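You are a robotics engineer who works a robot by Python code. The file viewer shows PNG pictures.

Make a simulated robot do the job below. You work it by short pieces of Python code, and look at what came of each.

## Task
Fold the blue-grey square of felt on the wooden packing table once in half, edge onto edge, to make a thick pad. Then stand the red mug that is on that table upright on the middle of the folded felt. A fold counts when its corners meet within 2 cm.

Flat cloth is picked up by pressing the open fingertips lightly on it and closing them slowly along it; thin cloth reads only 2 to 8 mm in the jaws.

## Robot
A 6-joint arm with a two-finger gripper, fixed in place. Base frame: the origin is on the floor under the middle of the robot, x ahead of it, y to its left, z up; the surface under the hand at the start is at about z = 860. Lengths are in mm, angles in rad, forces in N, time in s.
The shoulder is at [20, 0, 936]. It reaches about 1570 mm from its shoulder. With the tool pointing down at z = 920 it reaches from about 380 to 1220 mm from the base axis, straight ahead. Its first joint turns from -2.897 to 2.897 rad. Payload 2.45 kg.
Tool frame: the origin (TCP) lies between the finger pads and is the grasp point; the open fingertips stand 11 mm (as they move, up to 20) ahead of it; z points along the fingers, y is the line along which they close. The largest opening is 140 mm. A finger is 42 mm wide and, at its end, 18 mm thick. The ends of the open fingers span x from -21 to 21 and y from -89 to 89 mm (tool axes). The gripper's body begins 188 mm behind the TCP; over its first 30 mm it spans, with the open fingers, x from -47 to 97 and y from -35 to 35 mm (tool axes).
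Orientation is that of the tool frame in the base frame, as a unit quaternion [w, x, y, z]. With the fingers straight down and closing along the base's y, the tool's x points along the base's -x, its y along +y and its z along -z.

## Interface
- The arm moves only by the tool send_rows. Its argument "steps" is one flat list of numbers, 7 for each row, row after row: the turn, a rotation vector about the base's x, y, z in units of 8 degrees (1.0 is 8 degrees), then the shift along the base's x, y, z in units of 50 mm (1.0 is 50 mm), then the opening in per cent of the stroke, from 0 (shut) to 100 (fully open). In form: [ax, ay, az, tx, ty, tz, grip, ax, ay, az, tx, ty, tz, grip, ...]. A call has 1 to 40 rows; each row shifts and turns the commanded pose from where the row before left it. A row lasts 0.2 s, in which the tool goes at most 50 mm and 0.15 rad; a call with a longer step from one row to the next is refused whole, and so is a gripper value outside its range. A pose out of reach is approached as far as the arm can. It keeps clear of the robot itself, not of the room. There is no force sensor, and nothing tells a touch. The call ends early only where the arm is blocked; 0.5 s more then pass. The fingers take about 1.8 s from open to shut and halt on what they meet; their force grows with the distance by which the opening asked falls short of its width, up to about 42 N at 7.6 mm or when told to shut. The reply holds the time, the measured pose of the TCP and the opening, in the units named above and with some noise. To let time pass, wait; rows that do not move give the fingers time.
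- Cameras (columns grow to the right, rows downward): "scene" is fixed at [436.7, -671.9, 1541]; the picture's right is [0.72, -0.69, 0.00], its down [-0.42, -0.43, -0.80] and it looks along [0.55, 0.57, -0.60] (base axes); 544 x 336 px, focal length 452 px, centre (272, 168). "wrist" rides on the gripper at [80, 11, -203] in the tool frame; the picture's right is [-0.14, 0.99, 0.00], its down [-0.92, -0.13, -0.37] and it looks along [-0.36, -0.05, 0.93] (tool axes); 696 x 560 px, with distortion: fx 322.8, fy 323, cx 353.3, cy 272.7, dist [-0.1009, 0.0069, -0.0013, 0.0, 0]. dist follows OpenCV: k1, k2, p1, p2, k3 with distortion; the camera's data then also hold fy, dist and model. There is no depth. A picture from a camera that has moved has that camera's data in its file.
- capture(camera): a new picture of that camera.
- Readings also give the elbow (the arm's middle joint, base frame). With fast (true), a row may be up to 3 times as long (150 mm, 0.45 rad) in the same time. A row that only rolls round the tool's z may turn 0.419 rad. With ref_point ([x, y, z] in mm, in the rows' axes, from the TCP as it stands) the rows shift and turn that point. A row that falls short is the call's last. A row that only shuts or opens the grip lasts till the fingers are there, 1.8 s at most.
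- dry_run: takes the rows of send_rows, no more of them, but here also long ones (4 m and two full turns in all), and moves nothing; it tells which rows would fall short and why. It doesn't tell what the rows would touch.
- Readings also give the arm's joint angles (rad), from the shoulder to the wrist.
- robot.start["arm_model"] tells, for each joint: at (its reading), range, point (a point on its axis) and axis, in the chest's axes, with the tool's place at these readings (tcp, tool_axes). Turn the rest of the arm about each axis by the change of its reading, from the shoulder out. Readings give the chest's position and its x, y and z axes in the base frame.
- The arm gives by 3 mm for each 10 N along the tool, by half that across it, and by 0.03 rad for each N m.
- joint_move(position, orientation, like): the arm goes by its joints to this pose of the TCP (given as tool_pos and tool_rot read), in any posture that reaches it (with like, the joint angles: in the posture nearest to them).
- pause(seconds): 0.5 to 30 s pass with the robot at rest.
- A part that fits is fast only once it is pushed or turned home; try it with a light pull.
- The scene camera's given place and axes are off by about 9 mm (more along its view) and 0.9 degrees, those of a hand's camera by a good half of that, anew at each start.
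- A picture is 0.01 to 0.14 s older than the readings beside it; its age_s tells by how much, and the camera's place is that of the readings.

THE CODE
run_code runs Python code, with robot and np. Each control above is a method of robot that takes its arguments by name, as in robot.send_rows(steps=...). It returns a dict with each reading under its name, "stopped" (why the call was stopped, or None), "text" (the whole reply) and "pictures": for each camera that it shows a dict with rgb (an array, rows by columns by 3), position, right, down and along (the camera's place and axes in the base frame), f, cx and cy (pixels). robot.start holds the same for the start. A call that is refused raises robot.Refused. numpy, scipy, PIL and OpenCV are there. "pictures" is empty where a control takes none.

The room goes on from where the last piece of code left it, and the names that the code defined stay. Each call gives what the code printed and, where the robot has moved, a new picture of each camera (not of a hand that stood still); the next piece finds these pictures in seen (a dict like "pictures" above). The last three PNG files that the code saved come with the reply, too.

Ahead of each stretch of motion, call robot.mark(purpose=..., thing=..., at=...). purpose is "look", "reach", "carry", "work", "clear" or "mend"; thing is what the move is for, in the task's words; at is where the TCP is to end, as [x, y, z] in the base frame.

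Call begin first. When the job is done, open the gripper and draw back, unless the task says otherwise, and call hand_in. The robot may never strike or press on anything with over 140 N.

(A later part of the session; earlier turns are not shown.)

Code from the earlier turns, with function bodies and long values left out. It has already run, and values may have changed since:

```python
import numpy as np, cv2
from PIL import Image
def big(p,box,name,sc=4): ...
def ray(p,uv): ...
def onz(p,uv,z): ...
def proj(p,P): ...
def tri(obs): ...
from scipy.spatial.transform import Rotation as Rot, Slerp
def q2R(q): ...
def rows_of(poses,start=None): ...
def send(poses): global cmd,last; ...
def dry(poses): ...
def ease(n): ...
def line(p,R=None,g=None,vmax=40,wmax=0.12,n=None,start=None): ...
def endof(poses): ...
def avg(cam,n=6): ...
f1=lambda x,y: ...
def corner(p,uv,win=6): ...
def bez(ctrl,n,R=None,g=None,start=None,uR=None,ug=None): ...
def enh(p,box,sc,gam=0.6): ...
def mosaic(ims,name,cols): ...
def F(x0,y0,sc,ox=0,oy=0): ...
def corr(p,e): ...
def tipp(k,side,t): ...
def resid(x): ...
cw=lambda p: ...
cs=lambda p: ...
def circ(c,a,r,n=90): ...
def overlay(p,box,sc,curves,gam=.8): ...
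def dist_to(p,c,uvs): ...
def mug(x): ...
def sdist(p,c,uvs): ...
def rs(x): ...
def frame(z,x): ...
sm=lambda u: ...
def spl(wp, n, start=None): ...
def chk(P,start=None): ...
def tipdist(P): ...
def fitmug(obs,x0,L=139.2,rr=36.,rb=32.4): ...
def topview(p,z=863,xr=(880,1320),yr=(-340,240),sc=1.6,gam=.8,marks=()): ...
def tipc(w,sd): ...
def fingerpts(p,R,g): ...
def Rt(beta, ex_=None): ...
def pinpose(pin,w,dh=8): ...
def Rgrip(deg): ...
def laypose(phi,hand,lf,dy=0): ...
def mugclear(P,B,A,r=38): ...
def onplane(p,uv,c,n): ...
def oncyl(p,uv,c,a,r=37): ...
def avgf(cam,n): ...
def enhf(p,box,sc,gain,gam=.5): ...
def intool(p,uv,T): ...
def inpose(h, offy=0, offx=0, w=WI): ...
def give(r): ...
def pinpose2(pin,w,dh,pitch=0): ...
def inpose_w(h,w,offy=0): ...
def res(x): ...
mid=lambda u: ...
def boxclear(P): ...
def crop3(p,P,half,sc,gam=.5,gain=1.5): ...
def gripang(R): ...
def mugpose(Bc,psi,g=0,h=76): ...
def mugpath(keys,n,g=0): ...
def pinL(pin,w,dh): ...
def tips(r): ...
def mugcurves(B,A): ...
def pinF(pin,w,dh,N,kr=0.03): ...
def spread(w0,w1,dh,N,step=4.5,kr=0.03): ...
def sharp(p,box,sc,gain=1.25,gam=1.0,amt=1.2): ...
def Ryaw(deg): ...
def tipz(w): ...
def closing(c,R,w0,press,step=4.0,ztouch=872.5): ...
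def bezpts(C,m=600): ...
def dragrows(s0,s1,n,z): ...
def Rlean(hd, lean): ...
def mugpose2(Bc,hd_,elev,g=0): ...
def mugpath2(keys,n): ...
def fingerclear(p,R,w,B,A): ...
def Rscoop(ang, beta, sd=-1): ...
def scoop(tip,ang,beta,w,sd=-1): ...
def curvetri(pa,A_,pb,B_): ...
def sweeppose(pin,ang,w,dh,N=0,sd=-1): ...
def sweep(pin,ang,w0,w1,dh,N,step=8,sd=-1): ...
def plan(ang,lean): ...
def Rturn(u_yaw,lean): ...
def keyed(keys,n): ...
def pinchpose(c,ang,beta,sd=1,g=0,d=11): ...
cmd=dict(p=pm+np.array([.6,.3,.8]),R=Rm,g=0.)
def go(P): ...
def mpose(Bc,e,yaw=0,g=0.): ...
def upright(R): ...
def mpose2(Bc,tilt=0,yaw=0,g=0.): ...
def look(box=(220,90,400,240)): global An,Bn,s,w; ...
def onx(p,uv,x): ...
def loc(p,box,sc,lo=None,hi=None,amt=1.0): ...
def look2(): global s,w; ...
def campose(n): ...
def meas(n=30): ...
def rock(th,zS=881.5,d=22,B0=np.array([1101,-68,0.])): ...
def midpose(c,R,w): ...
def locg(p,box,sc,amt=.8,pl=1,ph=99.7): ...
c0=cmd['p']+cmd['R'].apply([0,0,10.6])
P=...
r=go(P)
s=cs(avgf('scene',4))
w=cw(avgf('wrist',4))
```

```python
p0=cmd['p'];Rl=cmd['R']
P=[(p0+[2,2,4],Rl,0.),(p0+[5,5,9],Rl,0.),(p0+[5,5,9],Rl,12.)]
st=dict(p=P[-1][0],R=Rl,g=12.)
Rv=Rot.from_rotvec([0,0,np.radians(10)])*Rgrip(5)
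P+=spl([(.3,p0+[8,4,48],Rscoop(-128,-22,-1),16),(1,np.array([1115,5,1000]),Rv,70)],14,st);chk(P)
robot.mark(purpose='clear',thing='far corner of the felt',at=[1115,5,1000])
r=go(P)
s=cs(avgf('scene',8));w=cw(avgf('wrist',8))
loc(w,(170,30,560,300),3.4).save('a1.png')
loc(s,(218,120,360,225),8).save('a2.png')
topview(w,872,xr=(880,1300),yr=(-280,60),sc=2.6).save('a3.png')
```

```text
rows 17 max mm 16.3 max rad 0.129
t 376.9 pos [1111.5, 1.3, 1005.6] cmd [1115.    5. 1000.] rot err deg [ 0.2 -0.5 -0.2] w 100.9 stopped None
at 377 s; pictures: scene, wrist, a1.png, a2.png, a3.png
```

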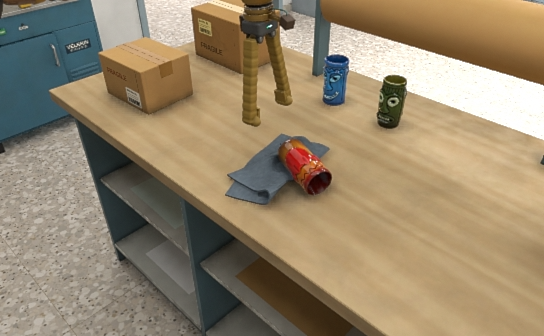

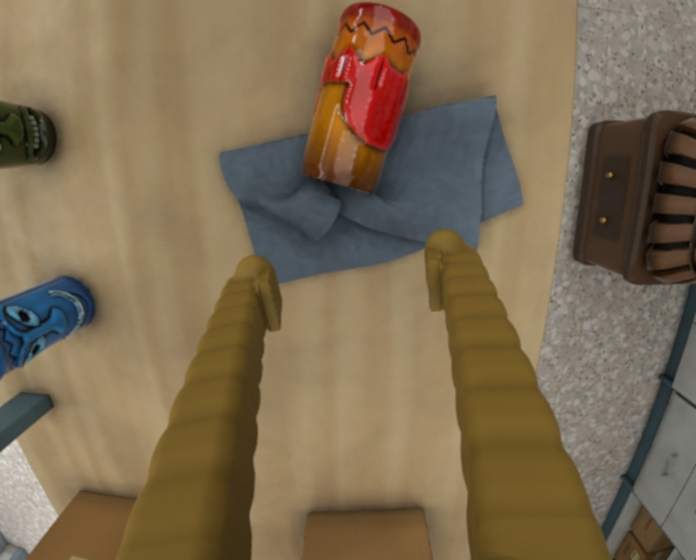

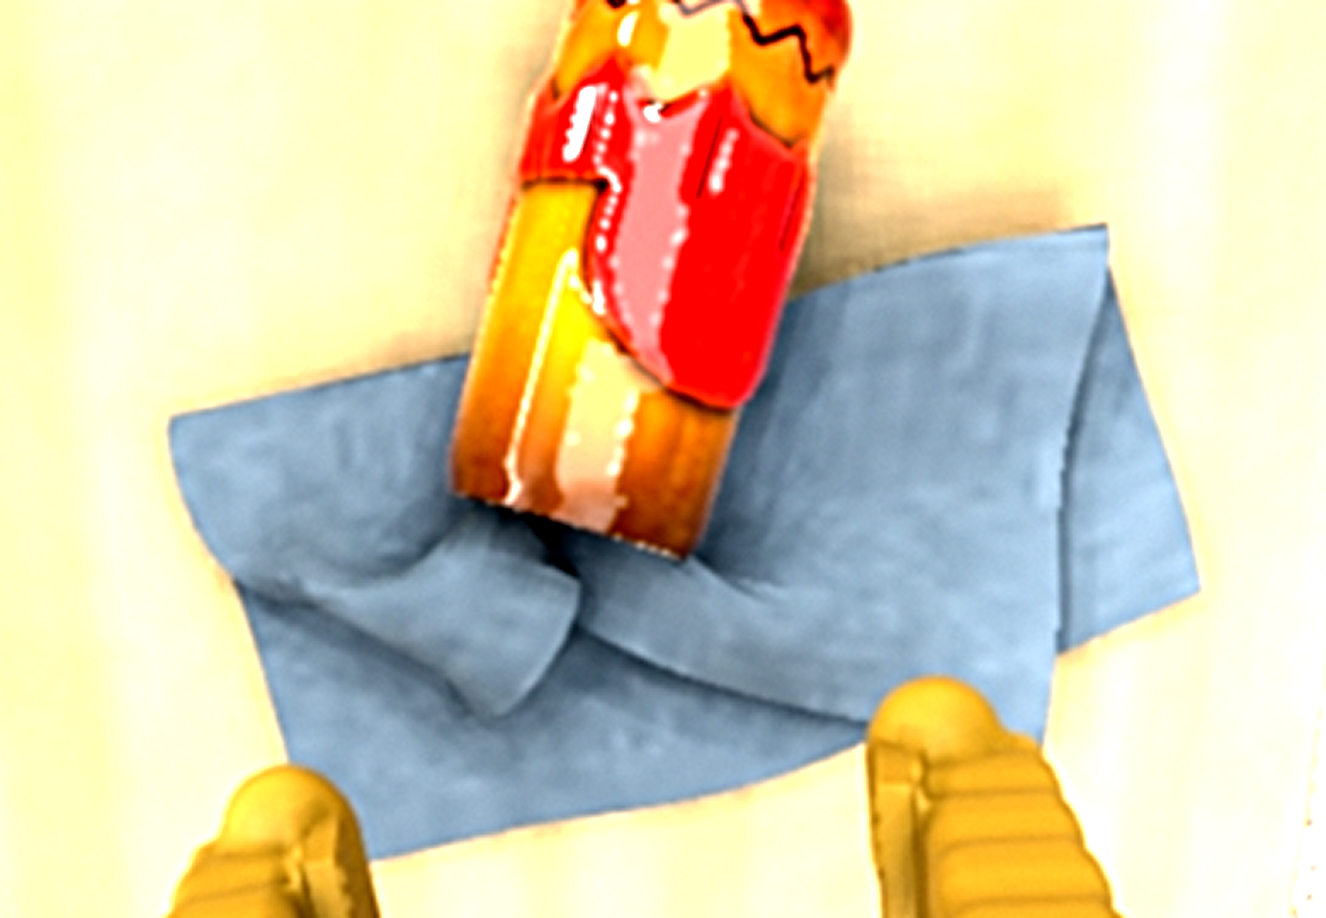

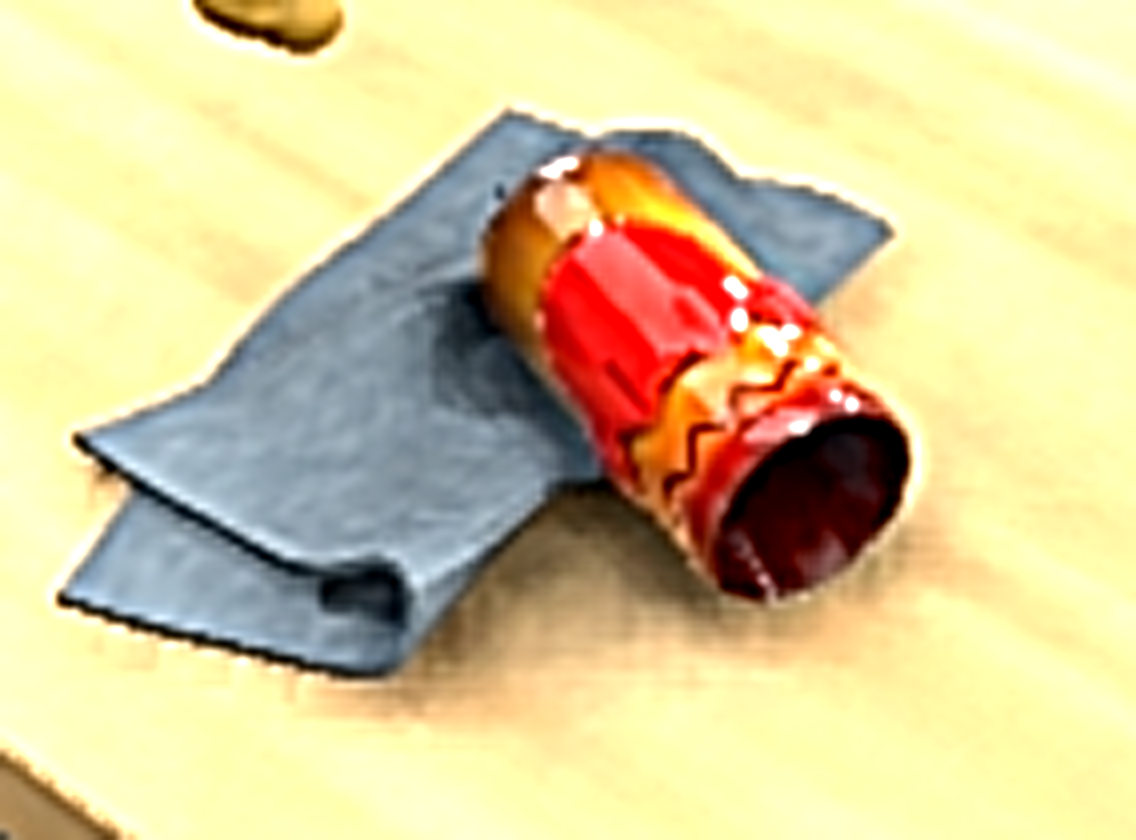

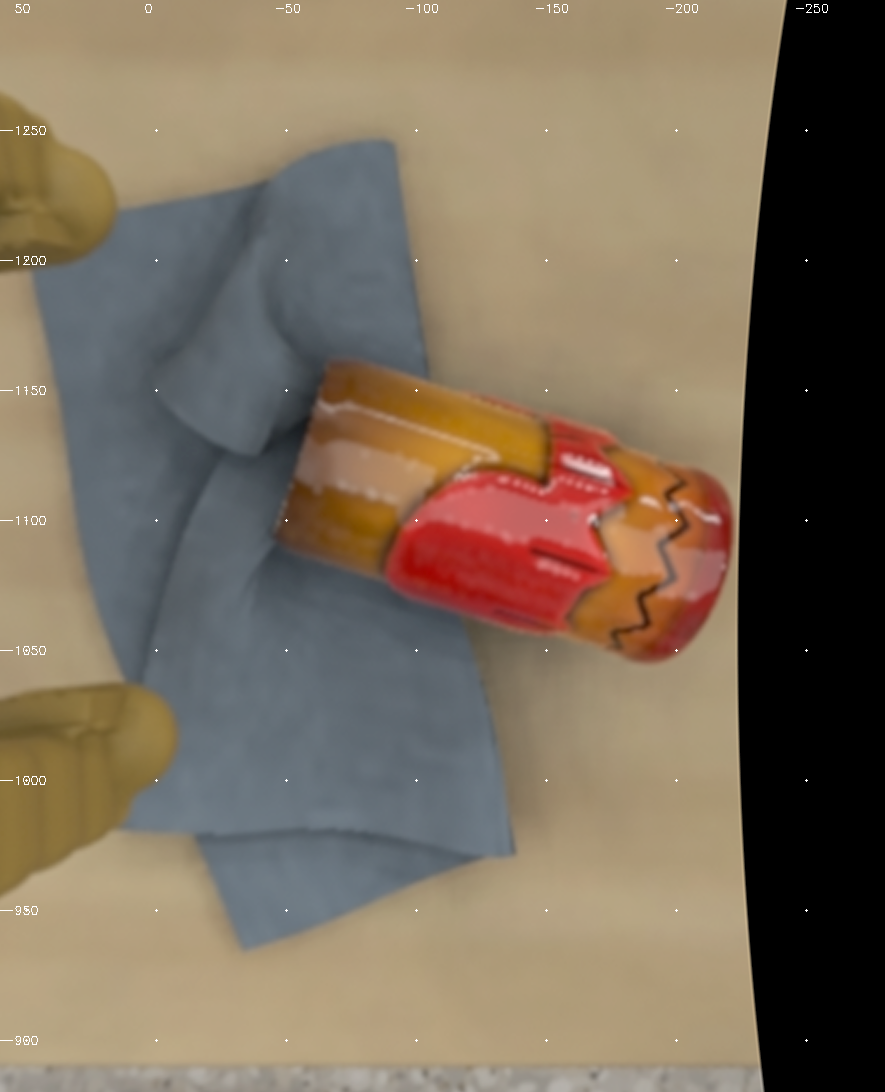

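```python
w_b,s_b=w,s
cmd=dict(p=np.array(r['tool_pos'])+[1,1,.7],R=cmd['R'],g=cmd['g'])
pp=scoop([1150,48,890],-85,55,44,1)
P=spl([(.55,np.array([1135,45,975]),Slerp([0,1],Rot.concatenate([cmd['R'],pp[1]]))(.6),45),(1,*pp)],22);chk(P)
print(mugclear(P,np.array([1125,-58,905.]),np.array([-.33,-.94,0])).min(), P[-1][0]+P[-1][1].apply([0,0,-335]))
robot.mark(purpose='mend',thing='far corner of the felt, rolled under',at=[float(x) for x in P[-1][0]])
r=go(P);print(tips(r),r['joint angles'])
s=cs(avgf('scene',8));w=cw(avgf('wrist',12))
enh(w,(0,0,696,560),2,.7).save('a1.png')
```

```text
rows 22 max mm 7.6 max rad 0.117
59.034399225580344 [1126.9  311.8 1114.5]
t 381.5 pos [1153.1, 36.8, 919.6] cmd [1150.8   38.5  922.4] rot err deg [-0.2 -0.   0.2] w 45.1 stopped None
(array([1152.2,   46.5,  886.8]), array([1155.6,    9.6,  940.2])) [-0.264, 1.016, 0.0, 0.941, -0.948, 1.487, 0.412]
at 382 s; pictures: scene, wrist, a1.png
```

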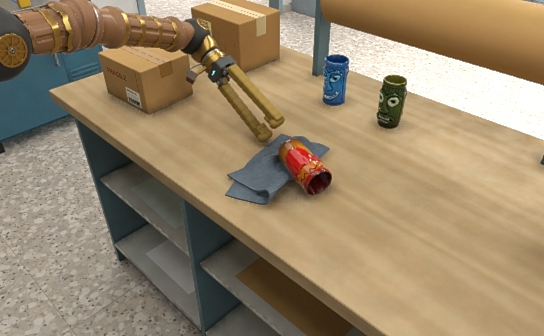

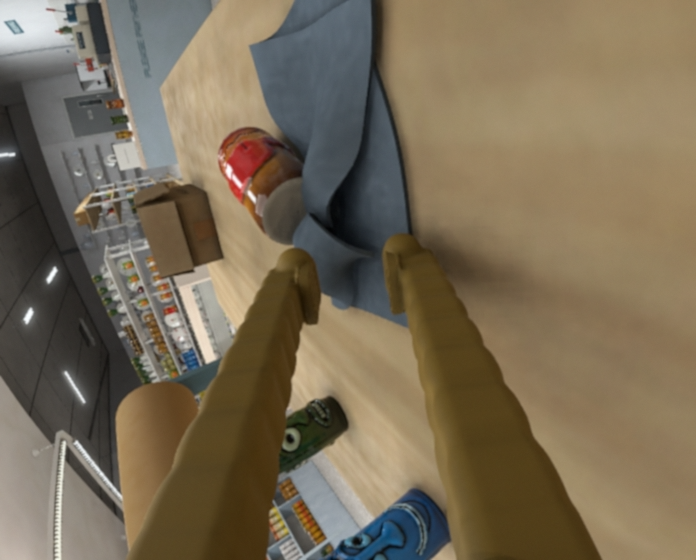

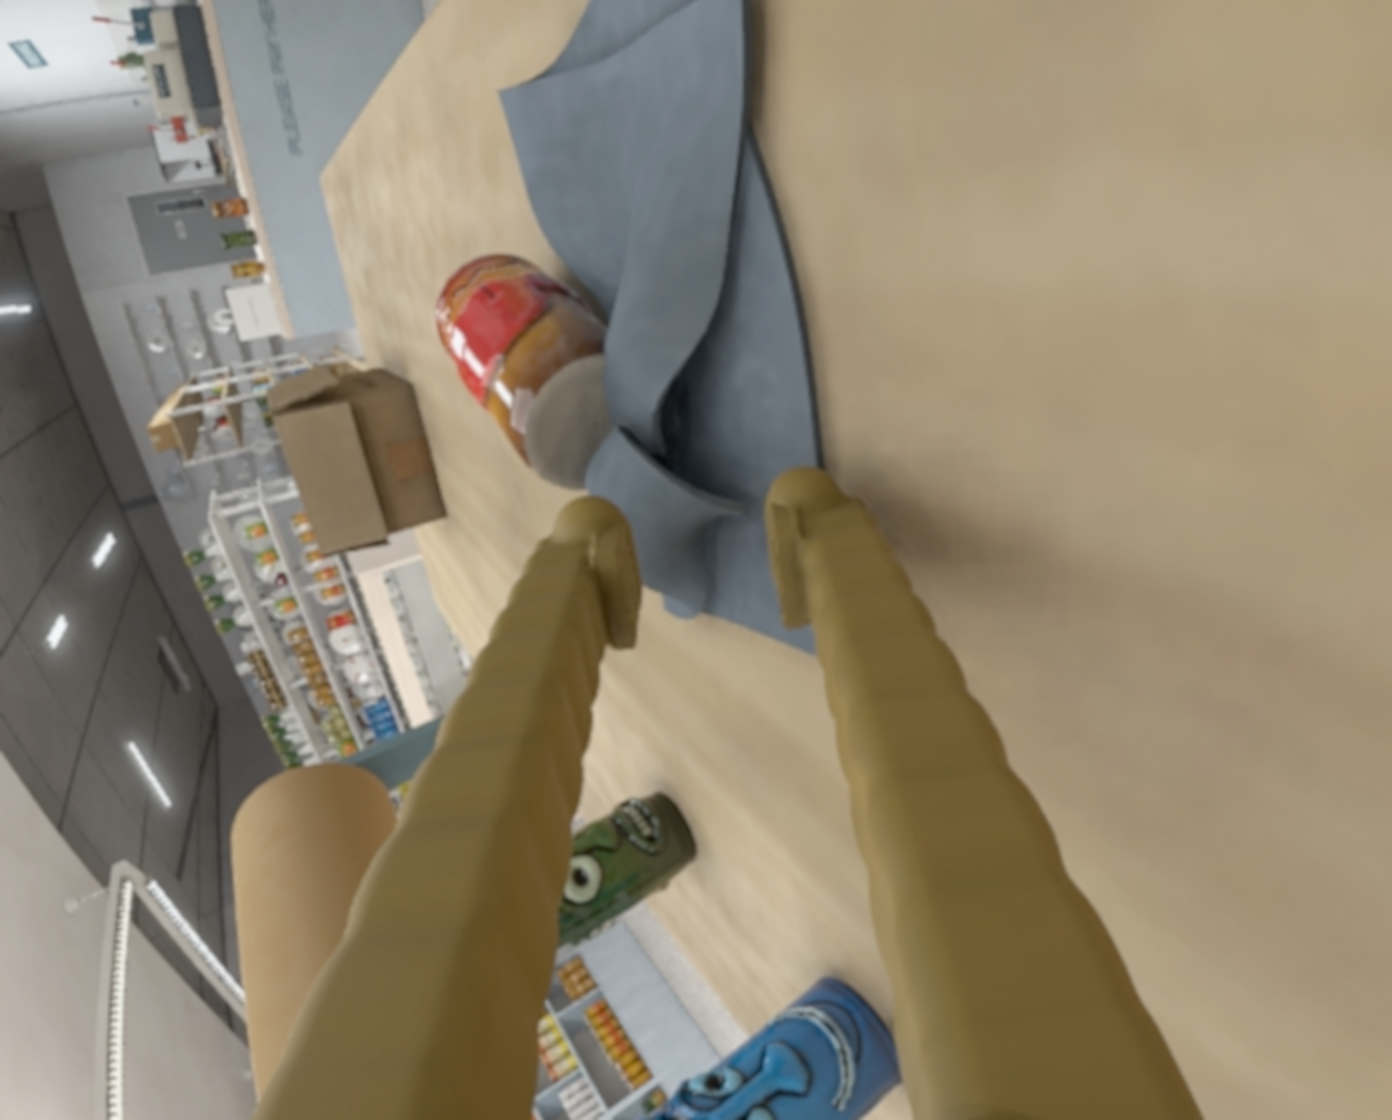

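```python
w=cw(avgf('wrist',24))
loc(w,(255,165,420,335),7,amt=.9).rotate(-90,expand=True).save('a1.png')
locg(w,(285,180,400,320),9,amt=.8,pl=1).rotate(-90,expand=True).save('a2.png')
```

```text
at 382 s; pictures: a1.png, a2.png
```

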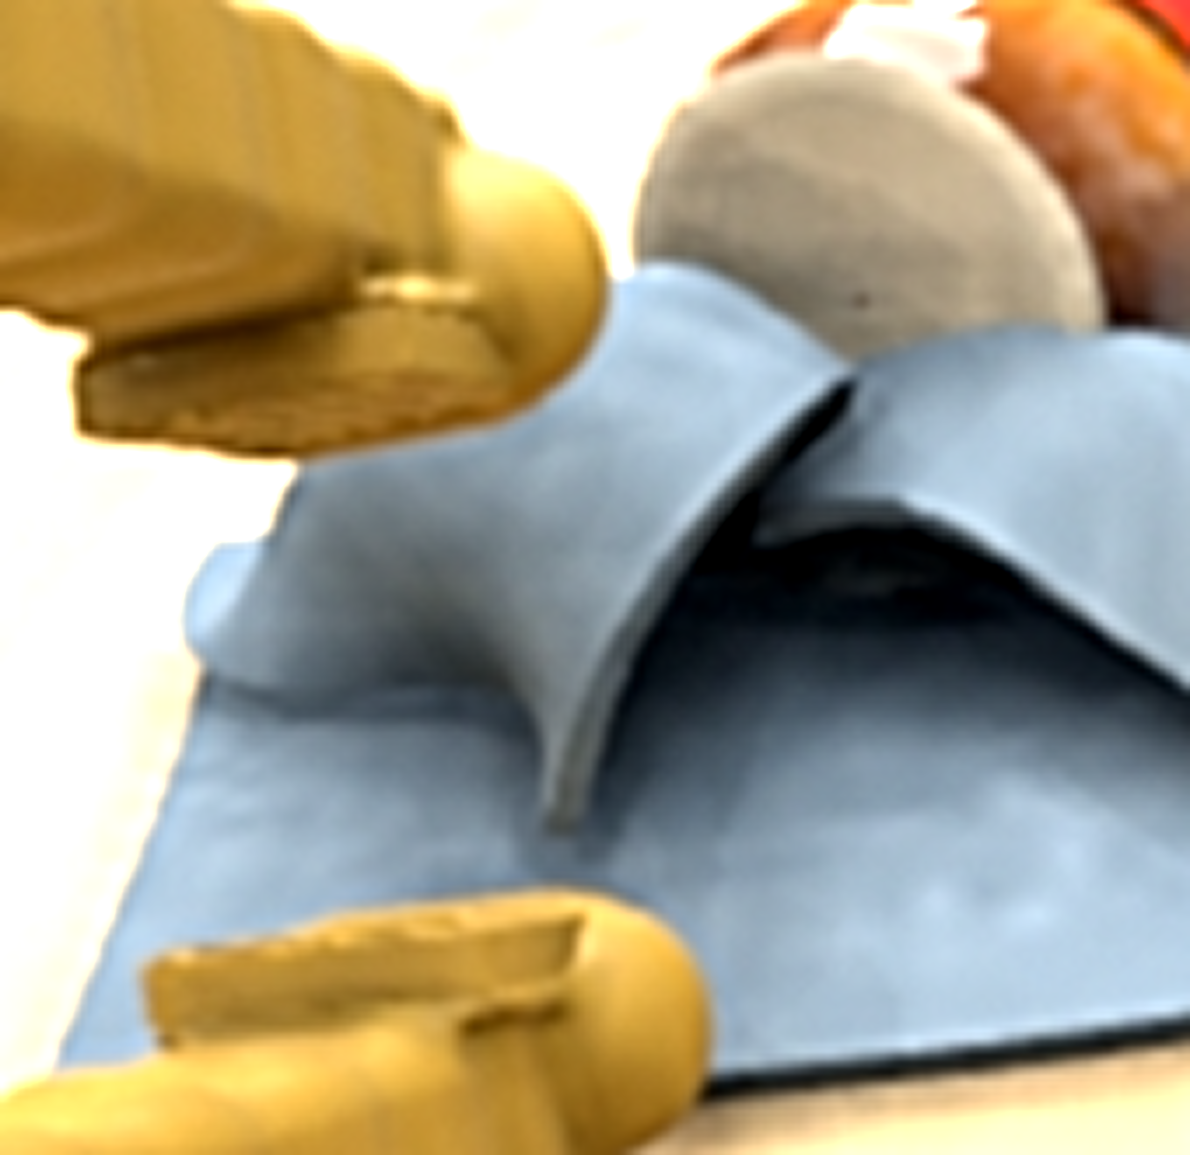

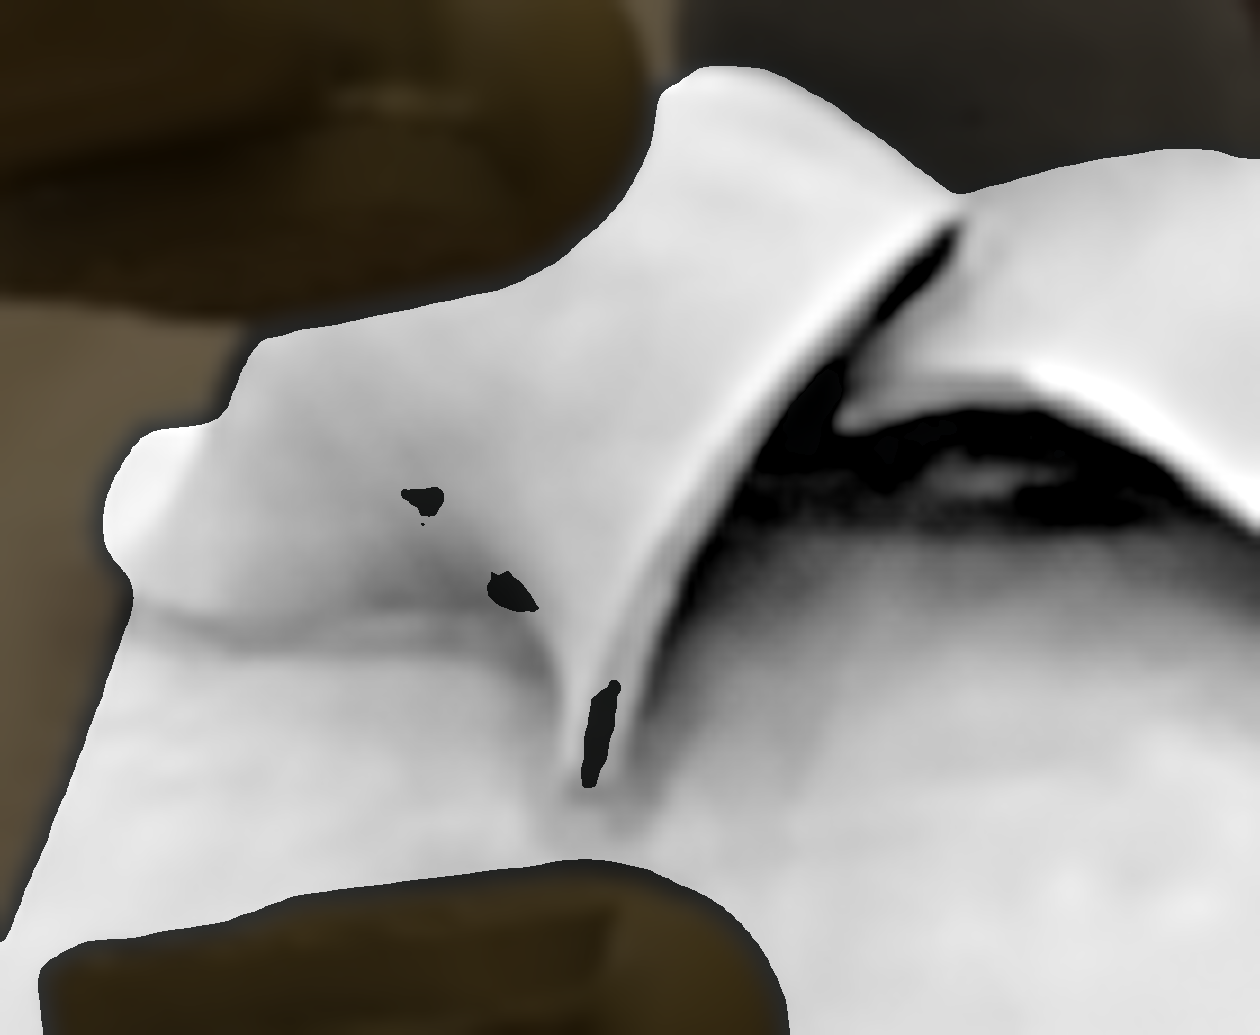

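```python
def frot(x,y,x0=255,y0=165,sc=7,H=170): # undo the picture's turn by -90 degrees
    return (x0+y/sc-.5,y0+(H*sc-x)/sc-.5)
fb=F(170,30,3.4)
print('FL',tri([(w,frot(560,830)),(w_b,fb(490,718))]))
print('up',tri([(w,frot(850,372)),(w_b,fb(580,585))]))
print('far lobe edge');curvetri(w,[frot(*q) for q in [(560,830),(600,670),(660,560),(750,450),(850,372)]],w_b,[fb(*q) for q in [(490,718),(535,685),(565,645),(580,610),(580,585),(555,560),(535,535)]])
print('near edge');curvetri(w,[frot(*q) for q in [(757,535),(830,512),(900,510),(1000,555),(1100,630),(1185,690)]],w_b,[fb(*q) for q in [(540,590),(565,615),(590,632),(650,665),(740,695),(865,722)]])
# base circle
bs=[frot(*q) for q in [(637,250),(655,160),(730,80),(830,57),(930,80),(1030,160),(1090,250),(1103,310)]]
fs=F(218,120,8)
obs=[(w,'base',bs,1),(s_b,'rim',[fs(*q) for q in [(915,460),(890,530),(830,583),(760,603),(712,575),(720,510),(780,445),(850,410),(900,420)]],1),(w_b,'base',[fb(*q) for q in [(455,490),(570,527),(685,558)]],1)]
Bn,An=fitmug(obs,[1125,-58,905,-.33,-.94,0])
print('centre dot',(lambda o,d:o+d*((Bn-o)@An)/(d@An))(*ray(w,frot(860,298))))
for q in [(850,372),(757,535),(700,270),(1000,330)]: print((lambda o,d:o+d*((Bn-o)@An)/(d@An))(*ray(w,frot(*q)))-Bn)
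```

```text
FL (array([1156.3,    2.2,  874.7]), [np.float64(2.6081561442891936), np.float64(2.608156144290092)])
up (array([1123.6,  -40.2,  906.9]), [np.float64(0.7189035712262831), np.float64(0.7189035712260197)])
far lobe edge
[1156.3    2.2  874.7] 2.6 0.0
[1150.    -3.   892.8] 0.2 0.1
[1141.8   -9.4  902.4] 0.0 0.6
[1131.6  -19.5  909.3] 0.1 1.5
[1122.9  -35.1  909.4] 0.0 3.2
near edge
[1137.6  -37.4  888.1] 2.2 0.0
[1128.4  -31.5  893.4] 0.0 1.0
[1118.2  -24.8  896.3] 0.1 2.2
[1106.8  -17.9  893.1] 0.1 2.9
[1096.9  -12.8  885.4] 0.2 3.3
[1088.2   -8.7  879.5] 0.2 3.6
base [1126.3  -56.9  906.6] axis [-0.278, -0.957, -0.083] elev -4.7 rin 31.5 [ 0.  -0.8 -0.1  0.3  0.2  0.2 -0.6 -0.1 -0.5 -0.   0.3  0.1 -0.5 -0.5
 -0.2 -0.6 -0.2 -0.  -0.1 -0.8  1.3  0. ]
centre dot [1125.4  -56.8  908.6]
[ 2.8 -0.1 -7.9]
[ 21.8  -3.6 -31.8]
[20.3 -6.4  6.5]
[-17.8   5.4  -2.5]
at 382 s; pictures: none, as the robot has not moved
```

```python
def Rroll(ang,beta,rho):
    return Rscoop(ang,beta,1)*Rot.from_rotvec([0,0,np.radians(rho)])
for rho in(45,-45): print(rho,Rroll(-80,60,rho).as_matrix().round(2).T.tolist())
sg=1 if Rroll(-80,60,45).apply([1,0,0])[2]>0 else -1
Rq=Rroll(-80,60,45*sg)
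E=np.array([1144,-7,900.]);wq=30
off=np.array(r['tool_pos'])-cmd['p'];print(off)
def inner(tip,R,w): return (np.array(tip,float)-R.apply(tipc(w,1))-off,R,w/1.4)
tipI=E+Rq.apply([0,15,11]);print(tipI,tipI+Rq.apply([11,0,0]),tipI-Rq.apply([11,0,0]))
pp=inner(tipI-Rq.apply([0,0,36]),Rq,wq)
P=line(*pp,n=10);chk(P)
print([np.round(p+off+R.apply(tipc(g*1.4,1))).tolist() for p,R,g in P[::3]])
r=go(P);print(tips(r),r['joint angles'])
s=cs(avgf('scene',8));w=cw(avgf('wrist',16))
loc(w,(255,165,445,345),6,amt=.9).save('a1.png')
overlay(w,(255,165,445,345),6,[np.array([[1156.3,2.2,874.7],[1150,-3,892.8],[1141.8,-9.4,902.4],[1131.6,-19.5,909.3],[1122.9,-35.1,909.4]]),E[None]]).save('a2.png')
```

```text
45 [[-0.76, 0.23, -0.61], [0.63, 0.47, -0.61], [0.15, -0.85, -0.5]]
-45 [[-0.63, -0.47, 0.61], [-0.76, 0.23, -0.61], [0.15, -0.85, -0.5]]
[ 2.3 -1.7 -2.8]
[1134.3  -13.   885.3] [1127.3  -18.2  892.1] [1141.3   -7.8  878.6]
rows 10 max mm 2.7 max rad 0.13
[[1151.0, 46.0, 887.0], [1142.0, 37.0, 891.0], [1132.0, 24.0, 899.0], [1129.0, 18.0, 903.0]]
t 383.9 pos [1143.4, 23.4, 925.2] cmd [1143.9   23.1  926.9] rot err deg [-0.1 -0.   0.3] w 30.1 stopped None
(array([1126.1,   19.6,  904.4]), array([1164.1,    8.5,  935.1])) [-0.269, 0.963, 0.0, 1.086, -1.066, 1.407, -0.325]
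at 384 s; pictures: scene, wrist, a1.png, a2.png
```

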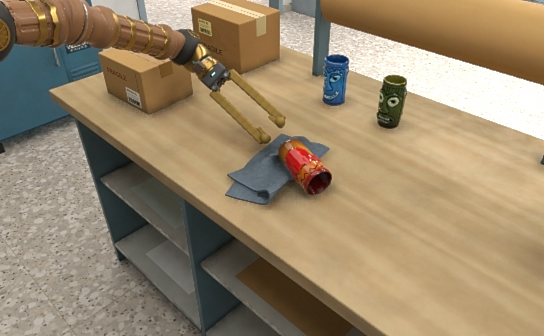

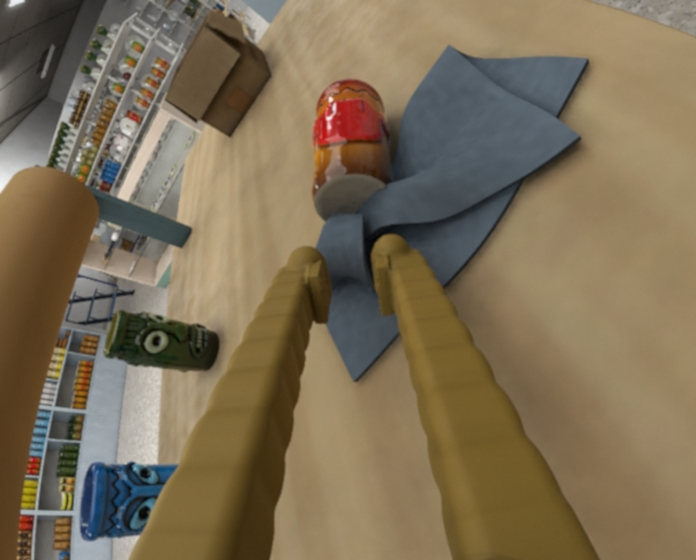

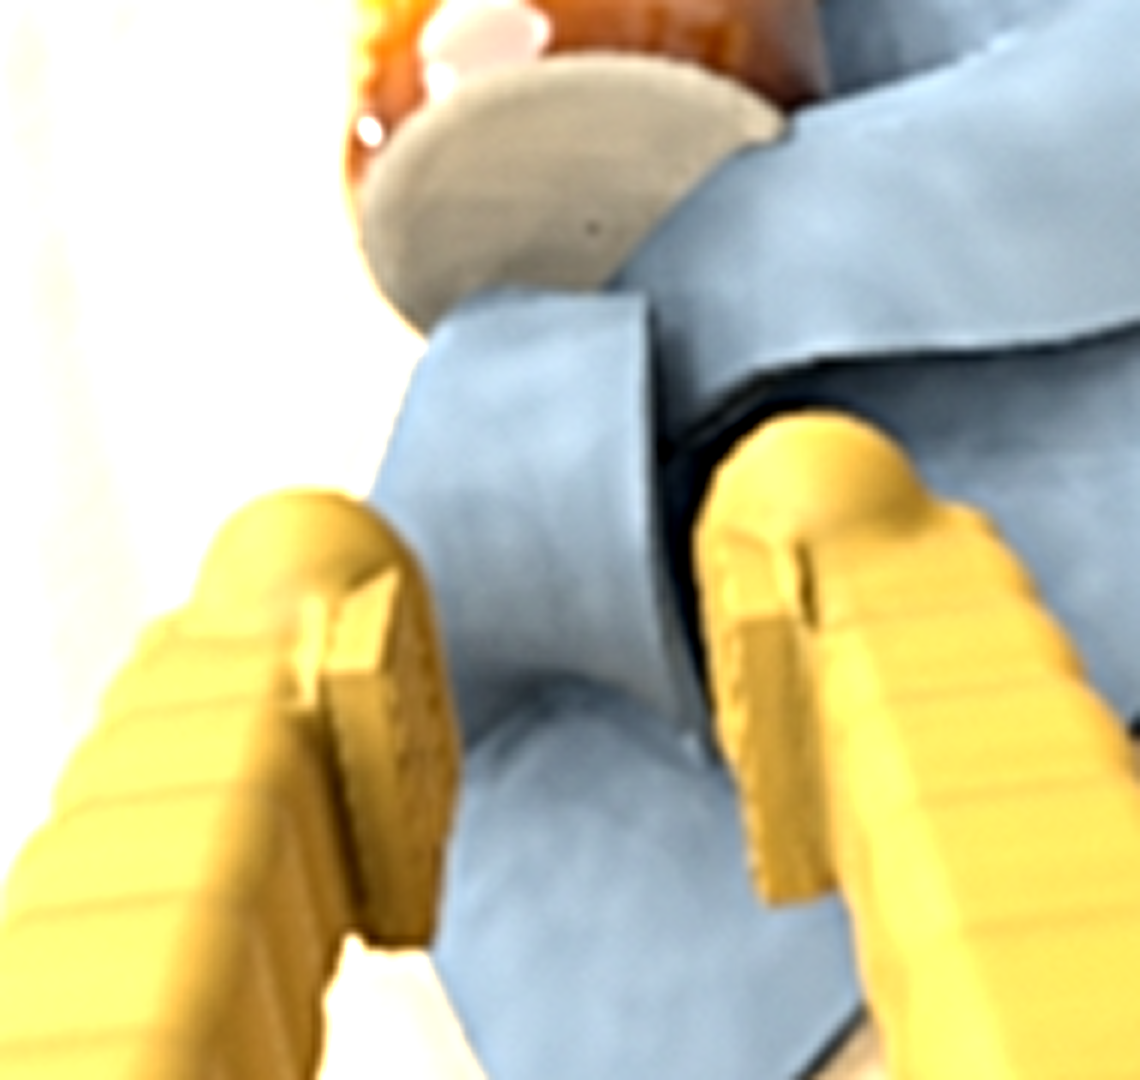

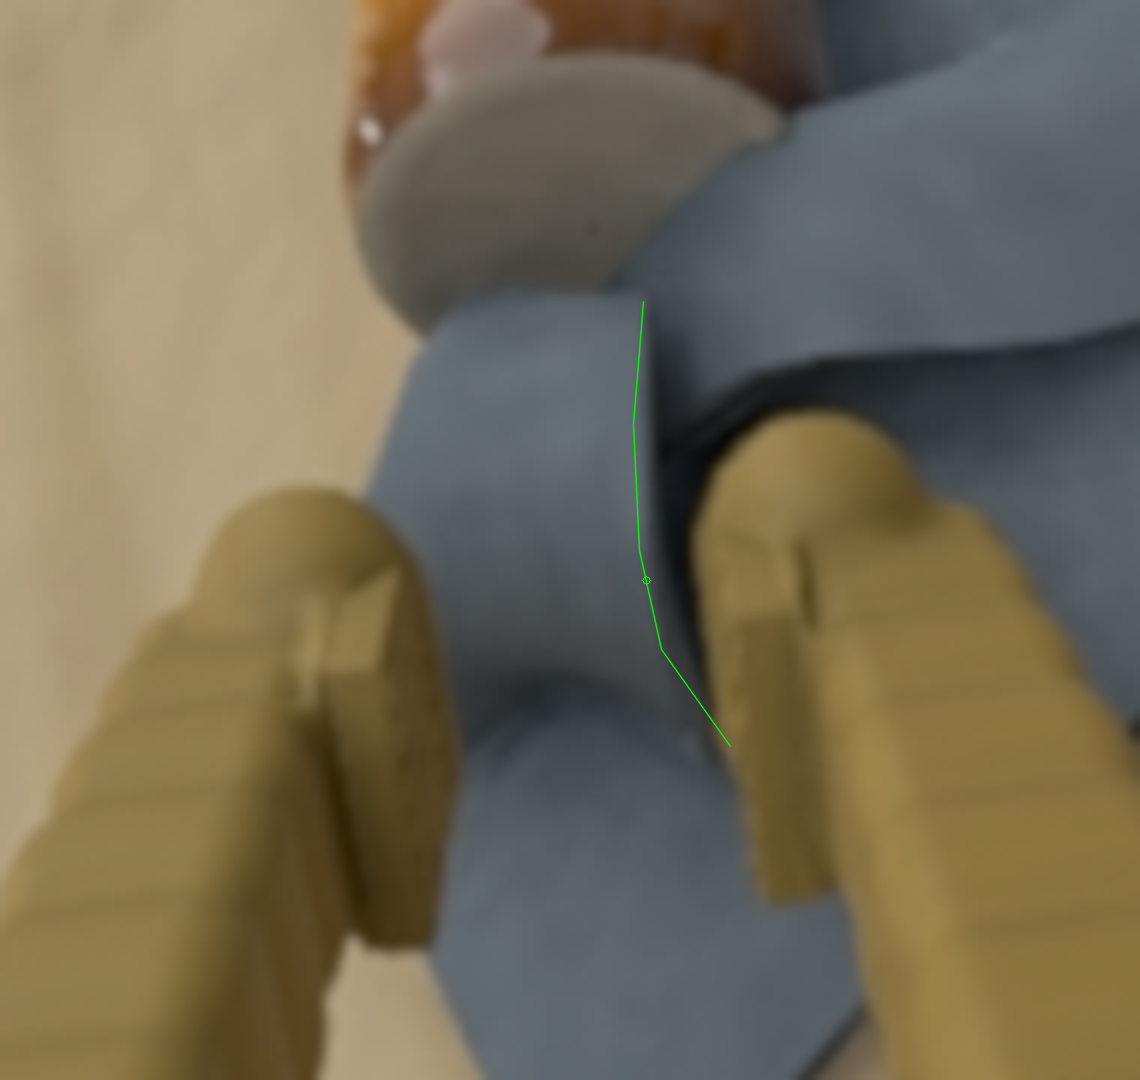

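```python
off=np.array([.2,-.3,-1.7])
tipI=E+Rq.apply([-2,15,13])
t0=cmd['p']+off+cmd['R'].apply(tipc(30,1))
K=keyed([[0,*t0,30],[.3,*(t0*.4+tipI*.6),40],[.5,*tipI,40],[1,*(tipI+Rq.apply([0,-3,1])),0]],14)
P=[inner(k[:3],Rq,k[3]) for k in K]
G_=[k[3] for k in K];G_=G_[1:]+[0]
P=[(p,R,(40 if 36<g else g)/1.4) for (p,R,_),g in zip(P,G_)]
chk(P);print(np.round([[*p,g] for p,R,g in P],1))
robot.mark(purpose='reach',thing='far corner of the felt',at=[float(x) for x in P[-1][0]])
r=go(P);print(tips(r))
s=cs(avgf('scene',8));w=cw(avgf('wrist',12))
loc(w,(255,165,465,375),5,amt=.9).save('a1.png')
sharp(s,(220,100,360,215),7).save('a2.png')
```

```text
rows 14 max mm 7.8 max rad 0.0
[[1145.    21.   926.    24.7]
 [1147.5   15.7  923.9   28.6]
 [1150.5    9.2  920.9   28.6]
 [1152.8    3.1  917.7   28.6]
 [1154.3   -2.3  914.2   28.6]
 [1155.8   -8.   910.4   28.6]
 [1156.8  -11.   908.6   28.6]
 [1156.5  -11.1  908.    22.9]
 [1154.8  -10.8  906.5   17.3]
 [1152.3  -10.1  904.4   11.2]
 [1149.5   -9.4  902.     5.7]
 [1146.8   -8.8  899.8    1.6]
 [1144.8   -8.4  898.2    0. ]
 [1144.1   -8.2  897.6    0. ]]
t 387.6 pos [1143.9, -7.8, 897.4] cmd [1144.1   -8.2  897.6] rot err deg [-0.2 -0.2  0.7] w 3.2 stopped None
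(array([1136.8,  -14.5,  884.9]), array([1154.4,  -19.4,  899.2]))
at 389 s; pictures: scene, wrist, a1.png, a2.png
```

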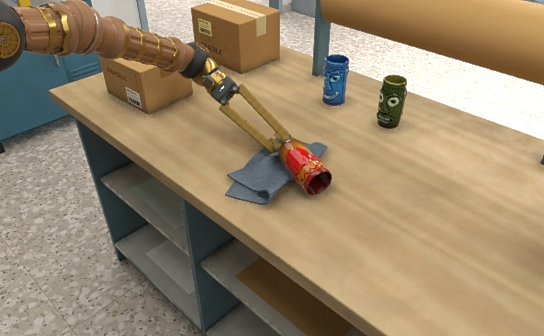

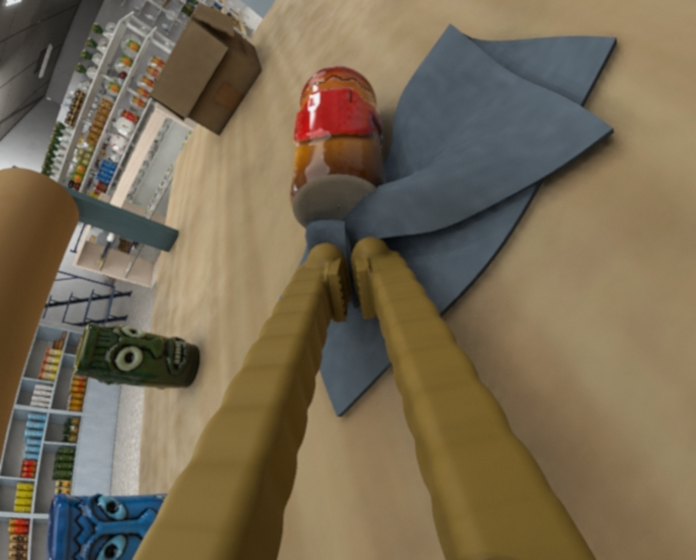

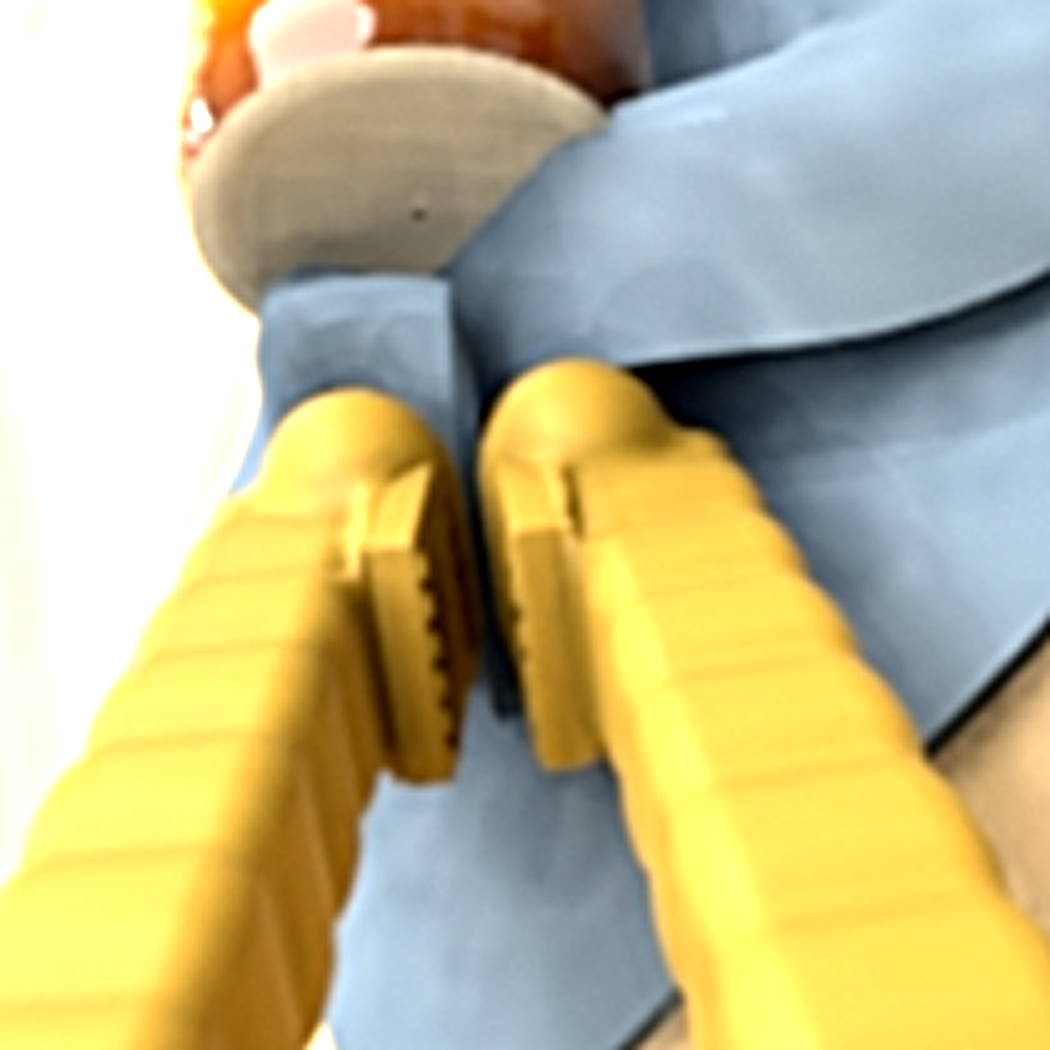

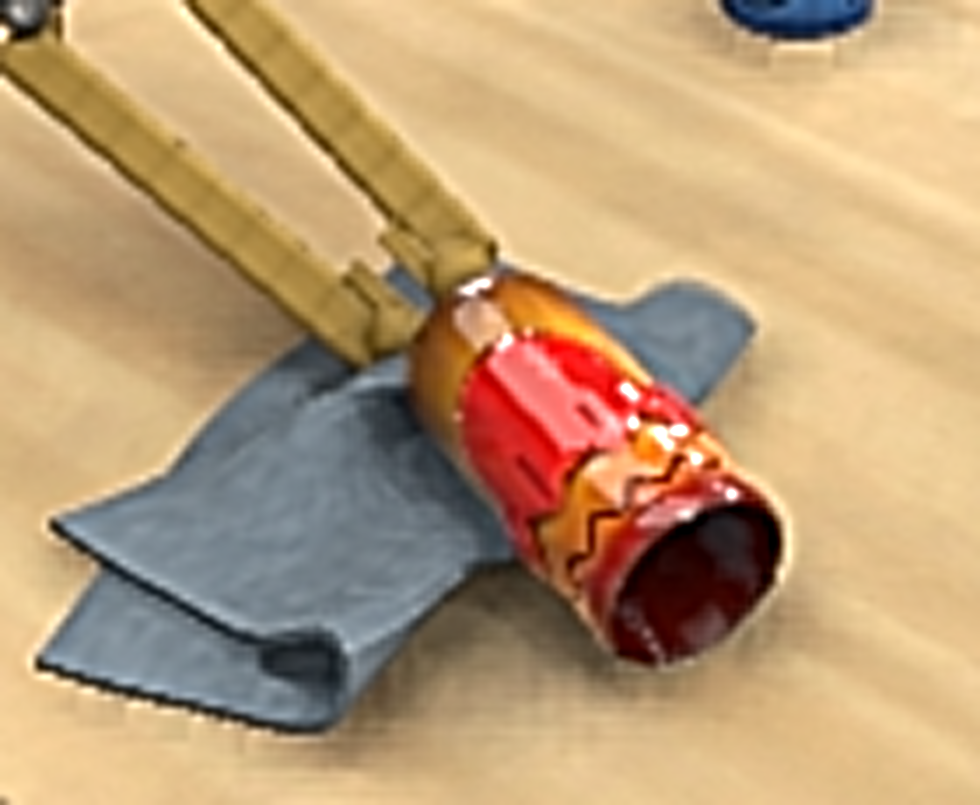

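```python
def ppose(c,R,g=0.,d=11): return (np.array(c,float)-R.apply([0,0,d]),R,g)
c0=cmd['p']+Rq.apply([0,0,11])
P=spl([(.4,*ppose(c0+[8,2,8],Rroll(-80,60,-40))),(1,*ppose(c0+[31,4,10],Rroll(-80,60,-28)))],9);chk(P)
robot.mark(purpose='work',thing='far corner of the felt',at=[1200,-8,902])
r=go(P);print(tips(r),give(r))
s=cs(avgf('scene',8));w=cw(avgf('wrist',12))
loc(w,(215,95,485,375),4,amt=.9).save('a1.png')
sharp(s,(220,100,360,215),7).save('a2.png')
```

```text
rows 9 max mm 5.7 max rad 0.052
t 391.1 pos [1175.3, -3.7, 903.8] cmd [1175.1   -4.2  907.6] rot err deg [-0.2  0.4  0.3] w 1.7 stopped None
(array([1171. ,   -9.1,  890.2]), array([1182.9,  -16.6,  906.8])) -1.5007243186546997
at 392 s; pictures: scene, wrist, a1.png, a2.png
```

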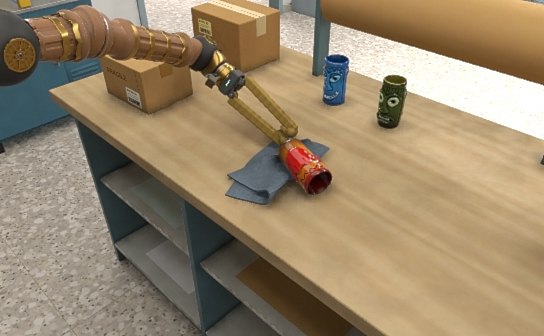

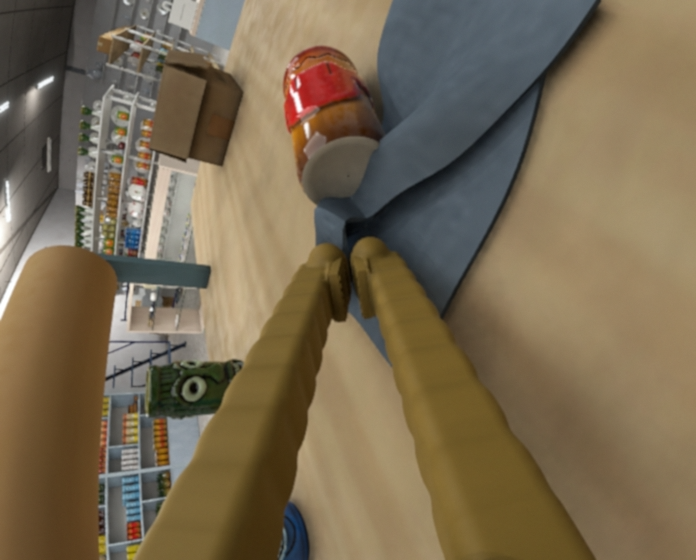

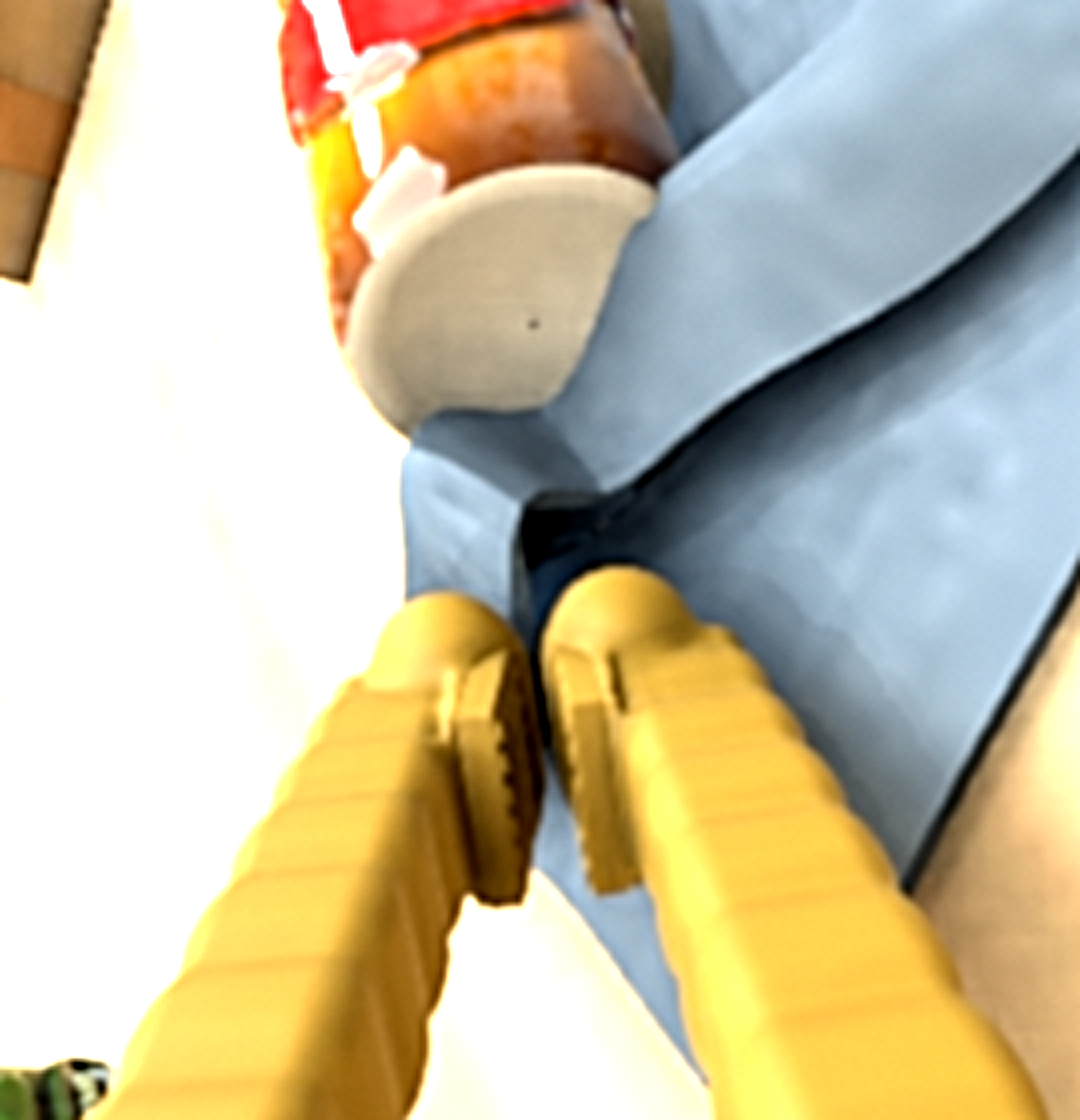

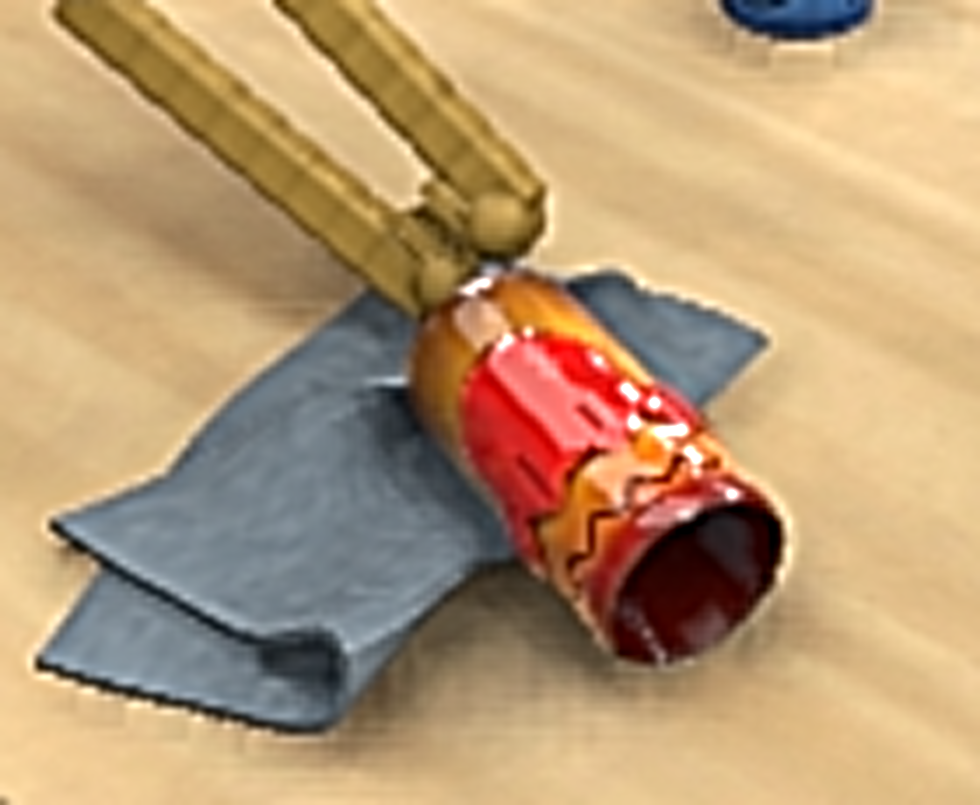

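```python
P=line(*ppose(c0+[60,0,8],Rroll(-80,60,-15)),n=6);chk(P)
r=go(P);print(tips(r),give(r))
s=cs(avgf('scene',8));w=cw(avgf('wrist',12))
loc(w,(215,75,485,375),4,amt=.9).save('a1.png')
sharp(s,(220,100,360,215),7).save('a2.png')
```

```text
rows 6 max mm 7.3 max rad 0.057
t 396.6 pos [1203.8, -6.9, 903.9] cmd [1204.1   -8.2  905.6] rot err deg [-0.3 -0.   0.5] w 1.7 stopped None
(array([1201.8,  -11.4,  889.5]), array([1209.2,  -20.6,  907.7])) 0.30676237349745056
at 398 s; pictures: scene, wrist, a1.png, a2.png
```

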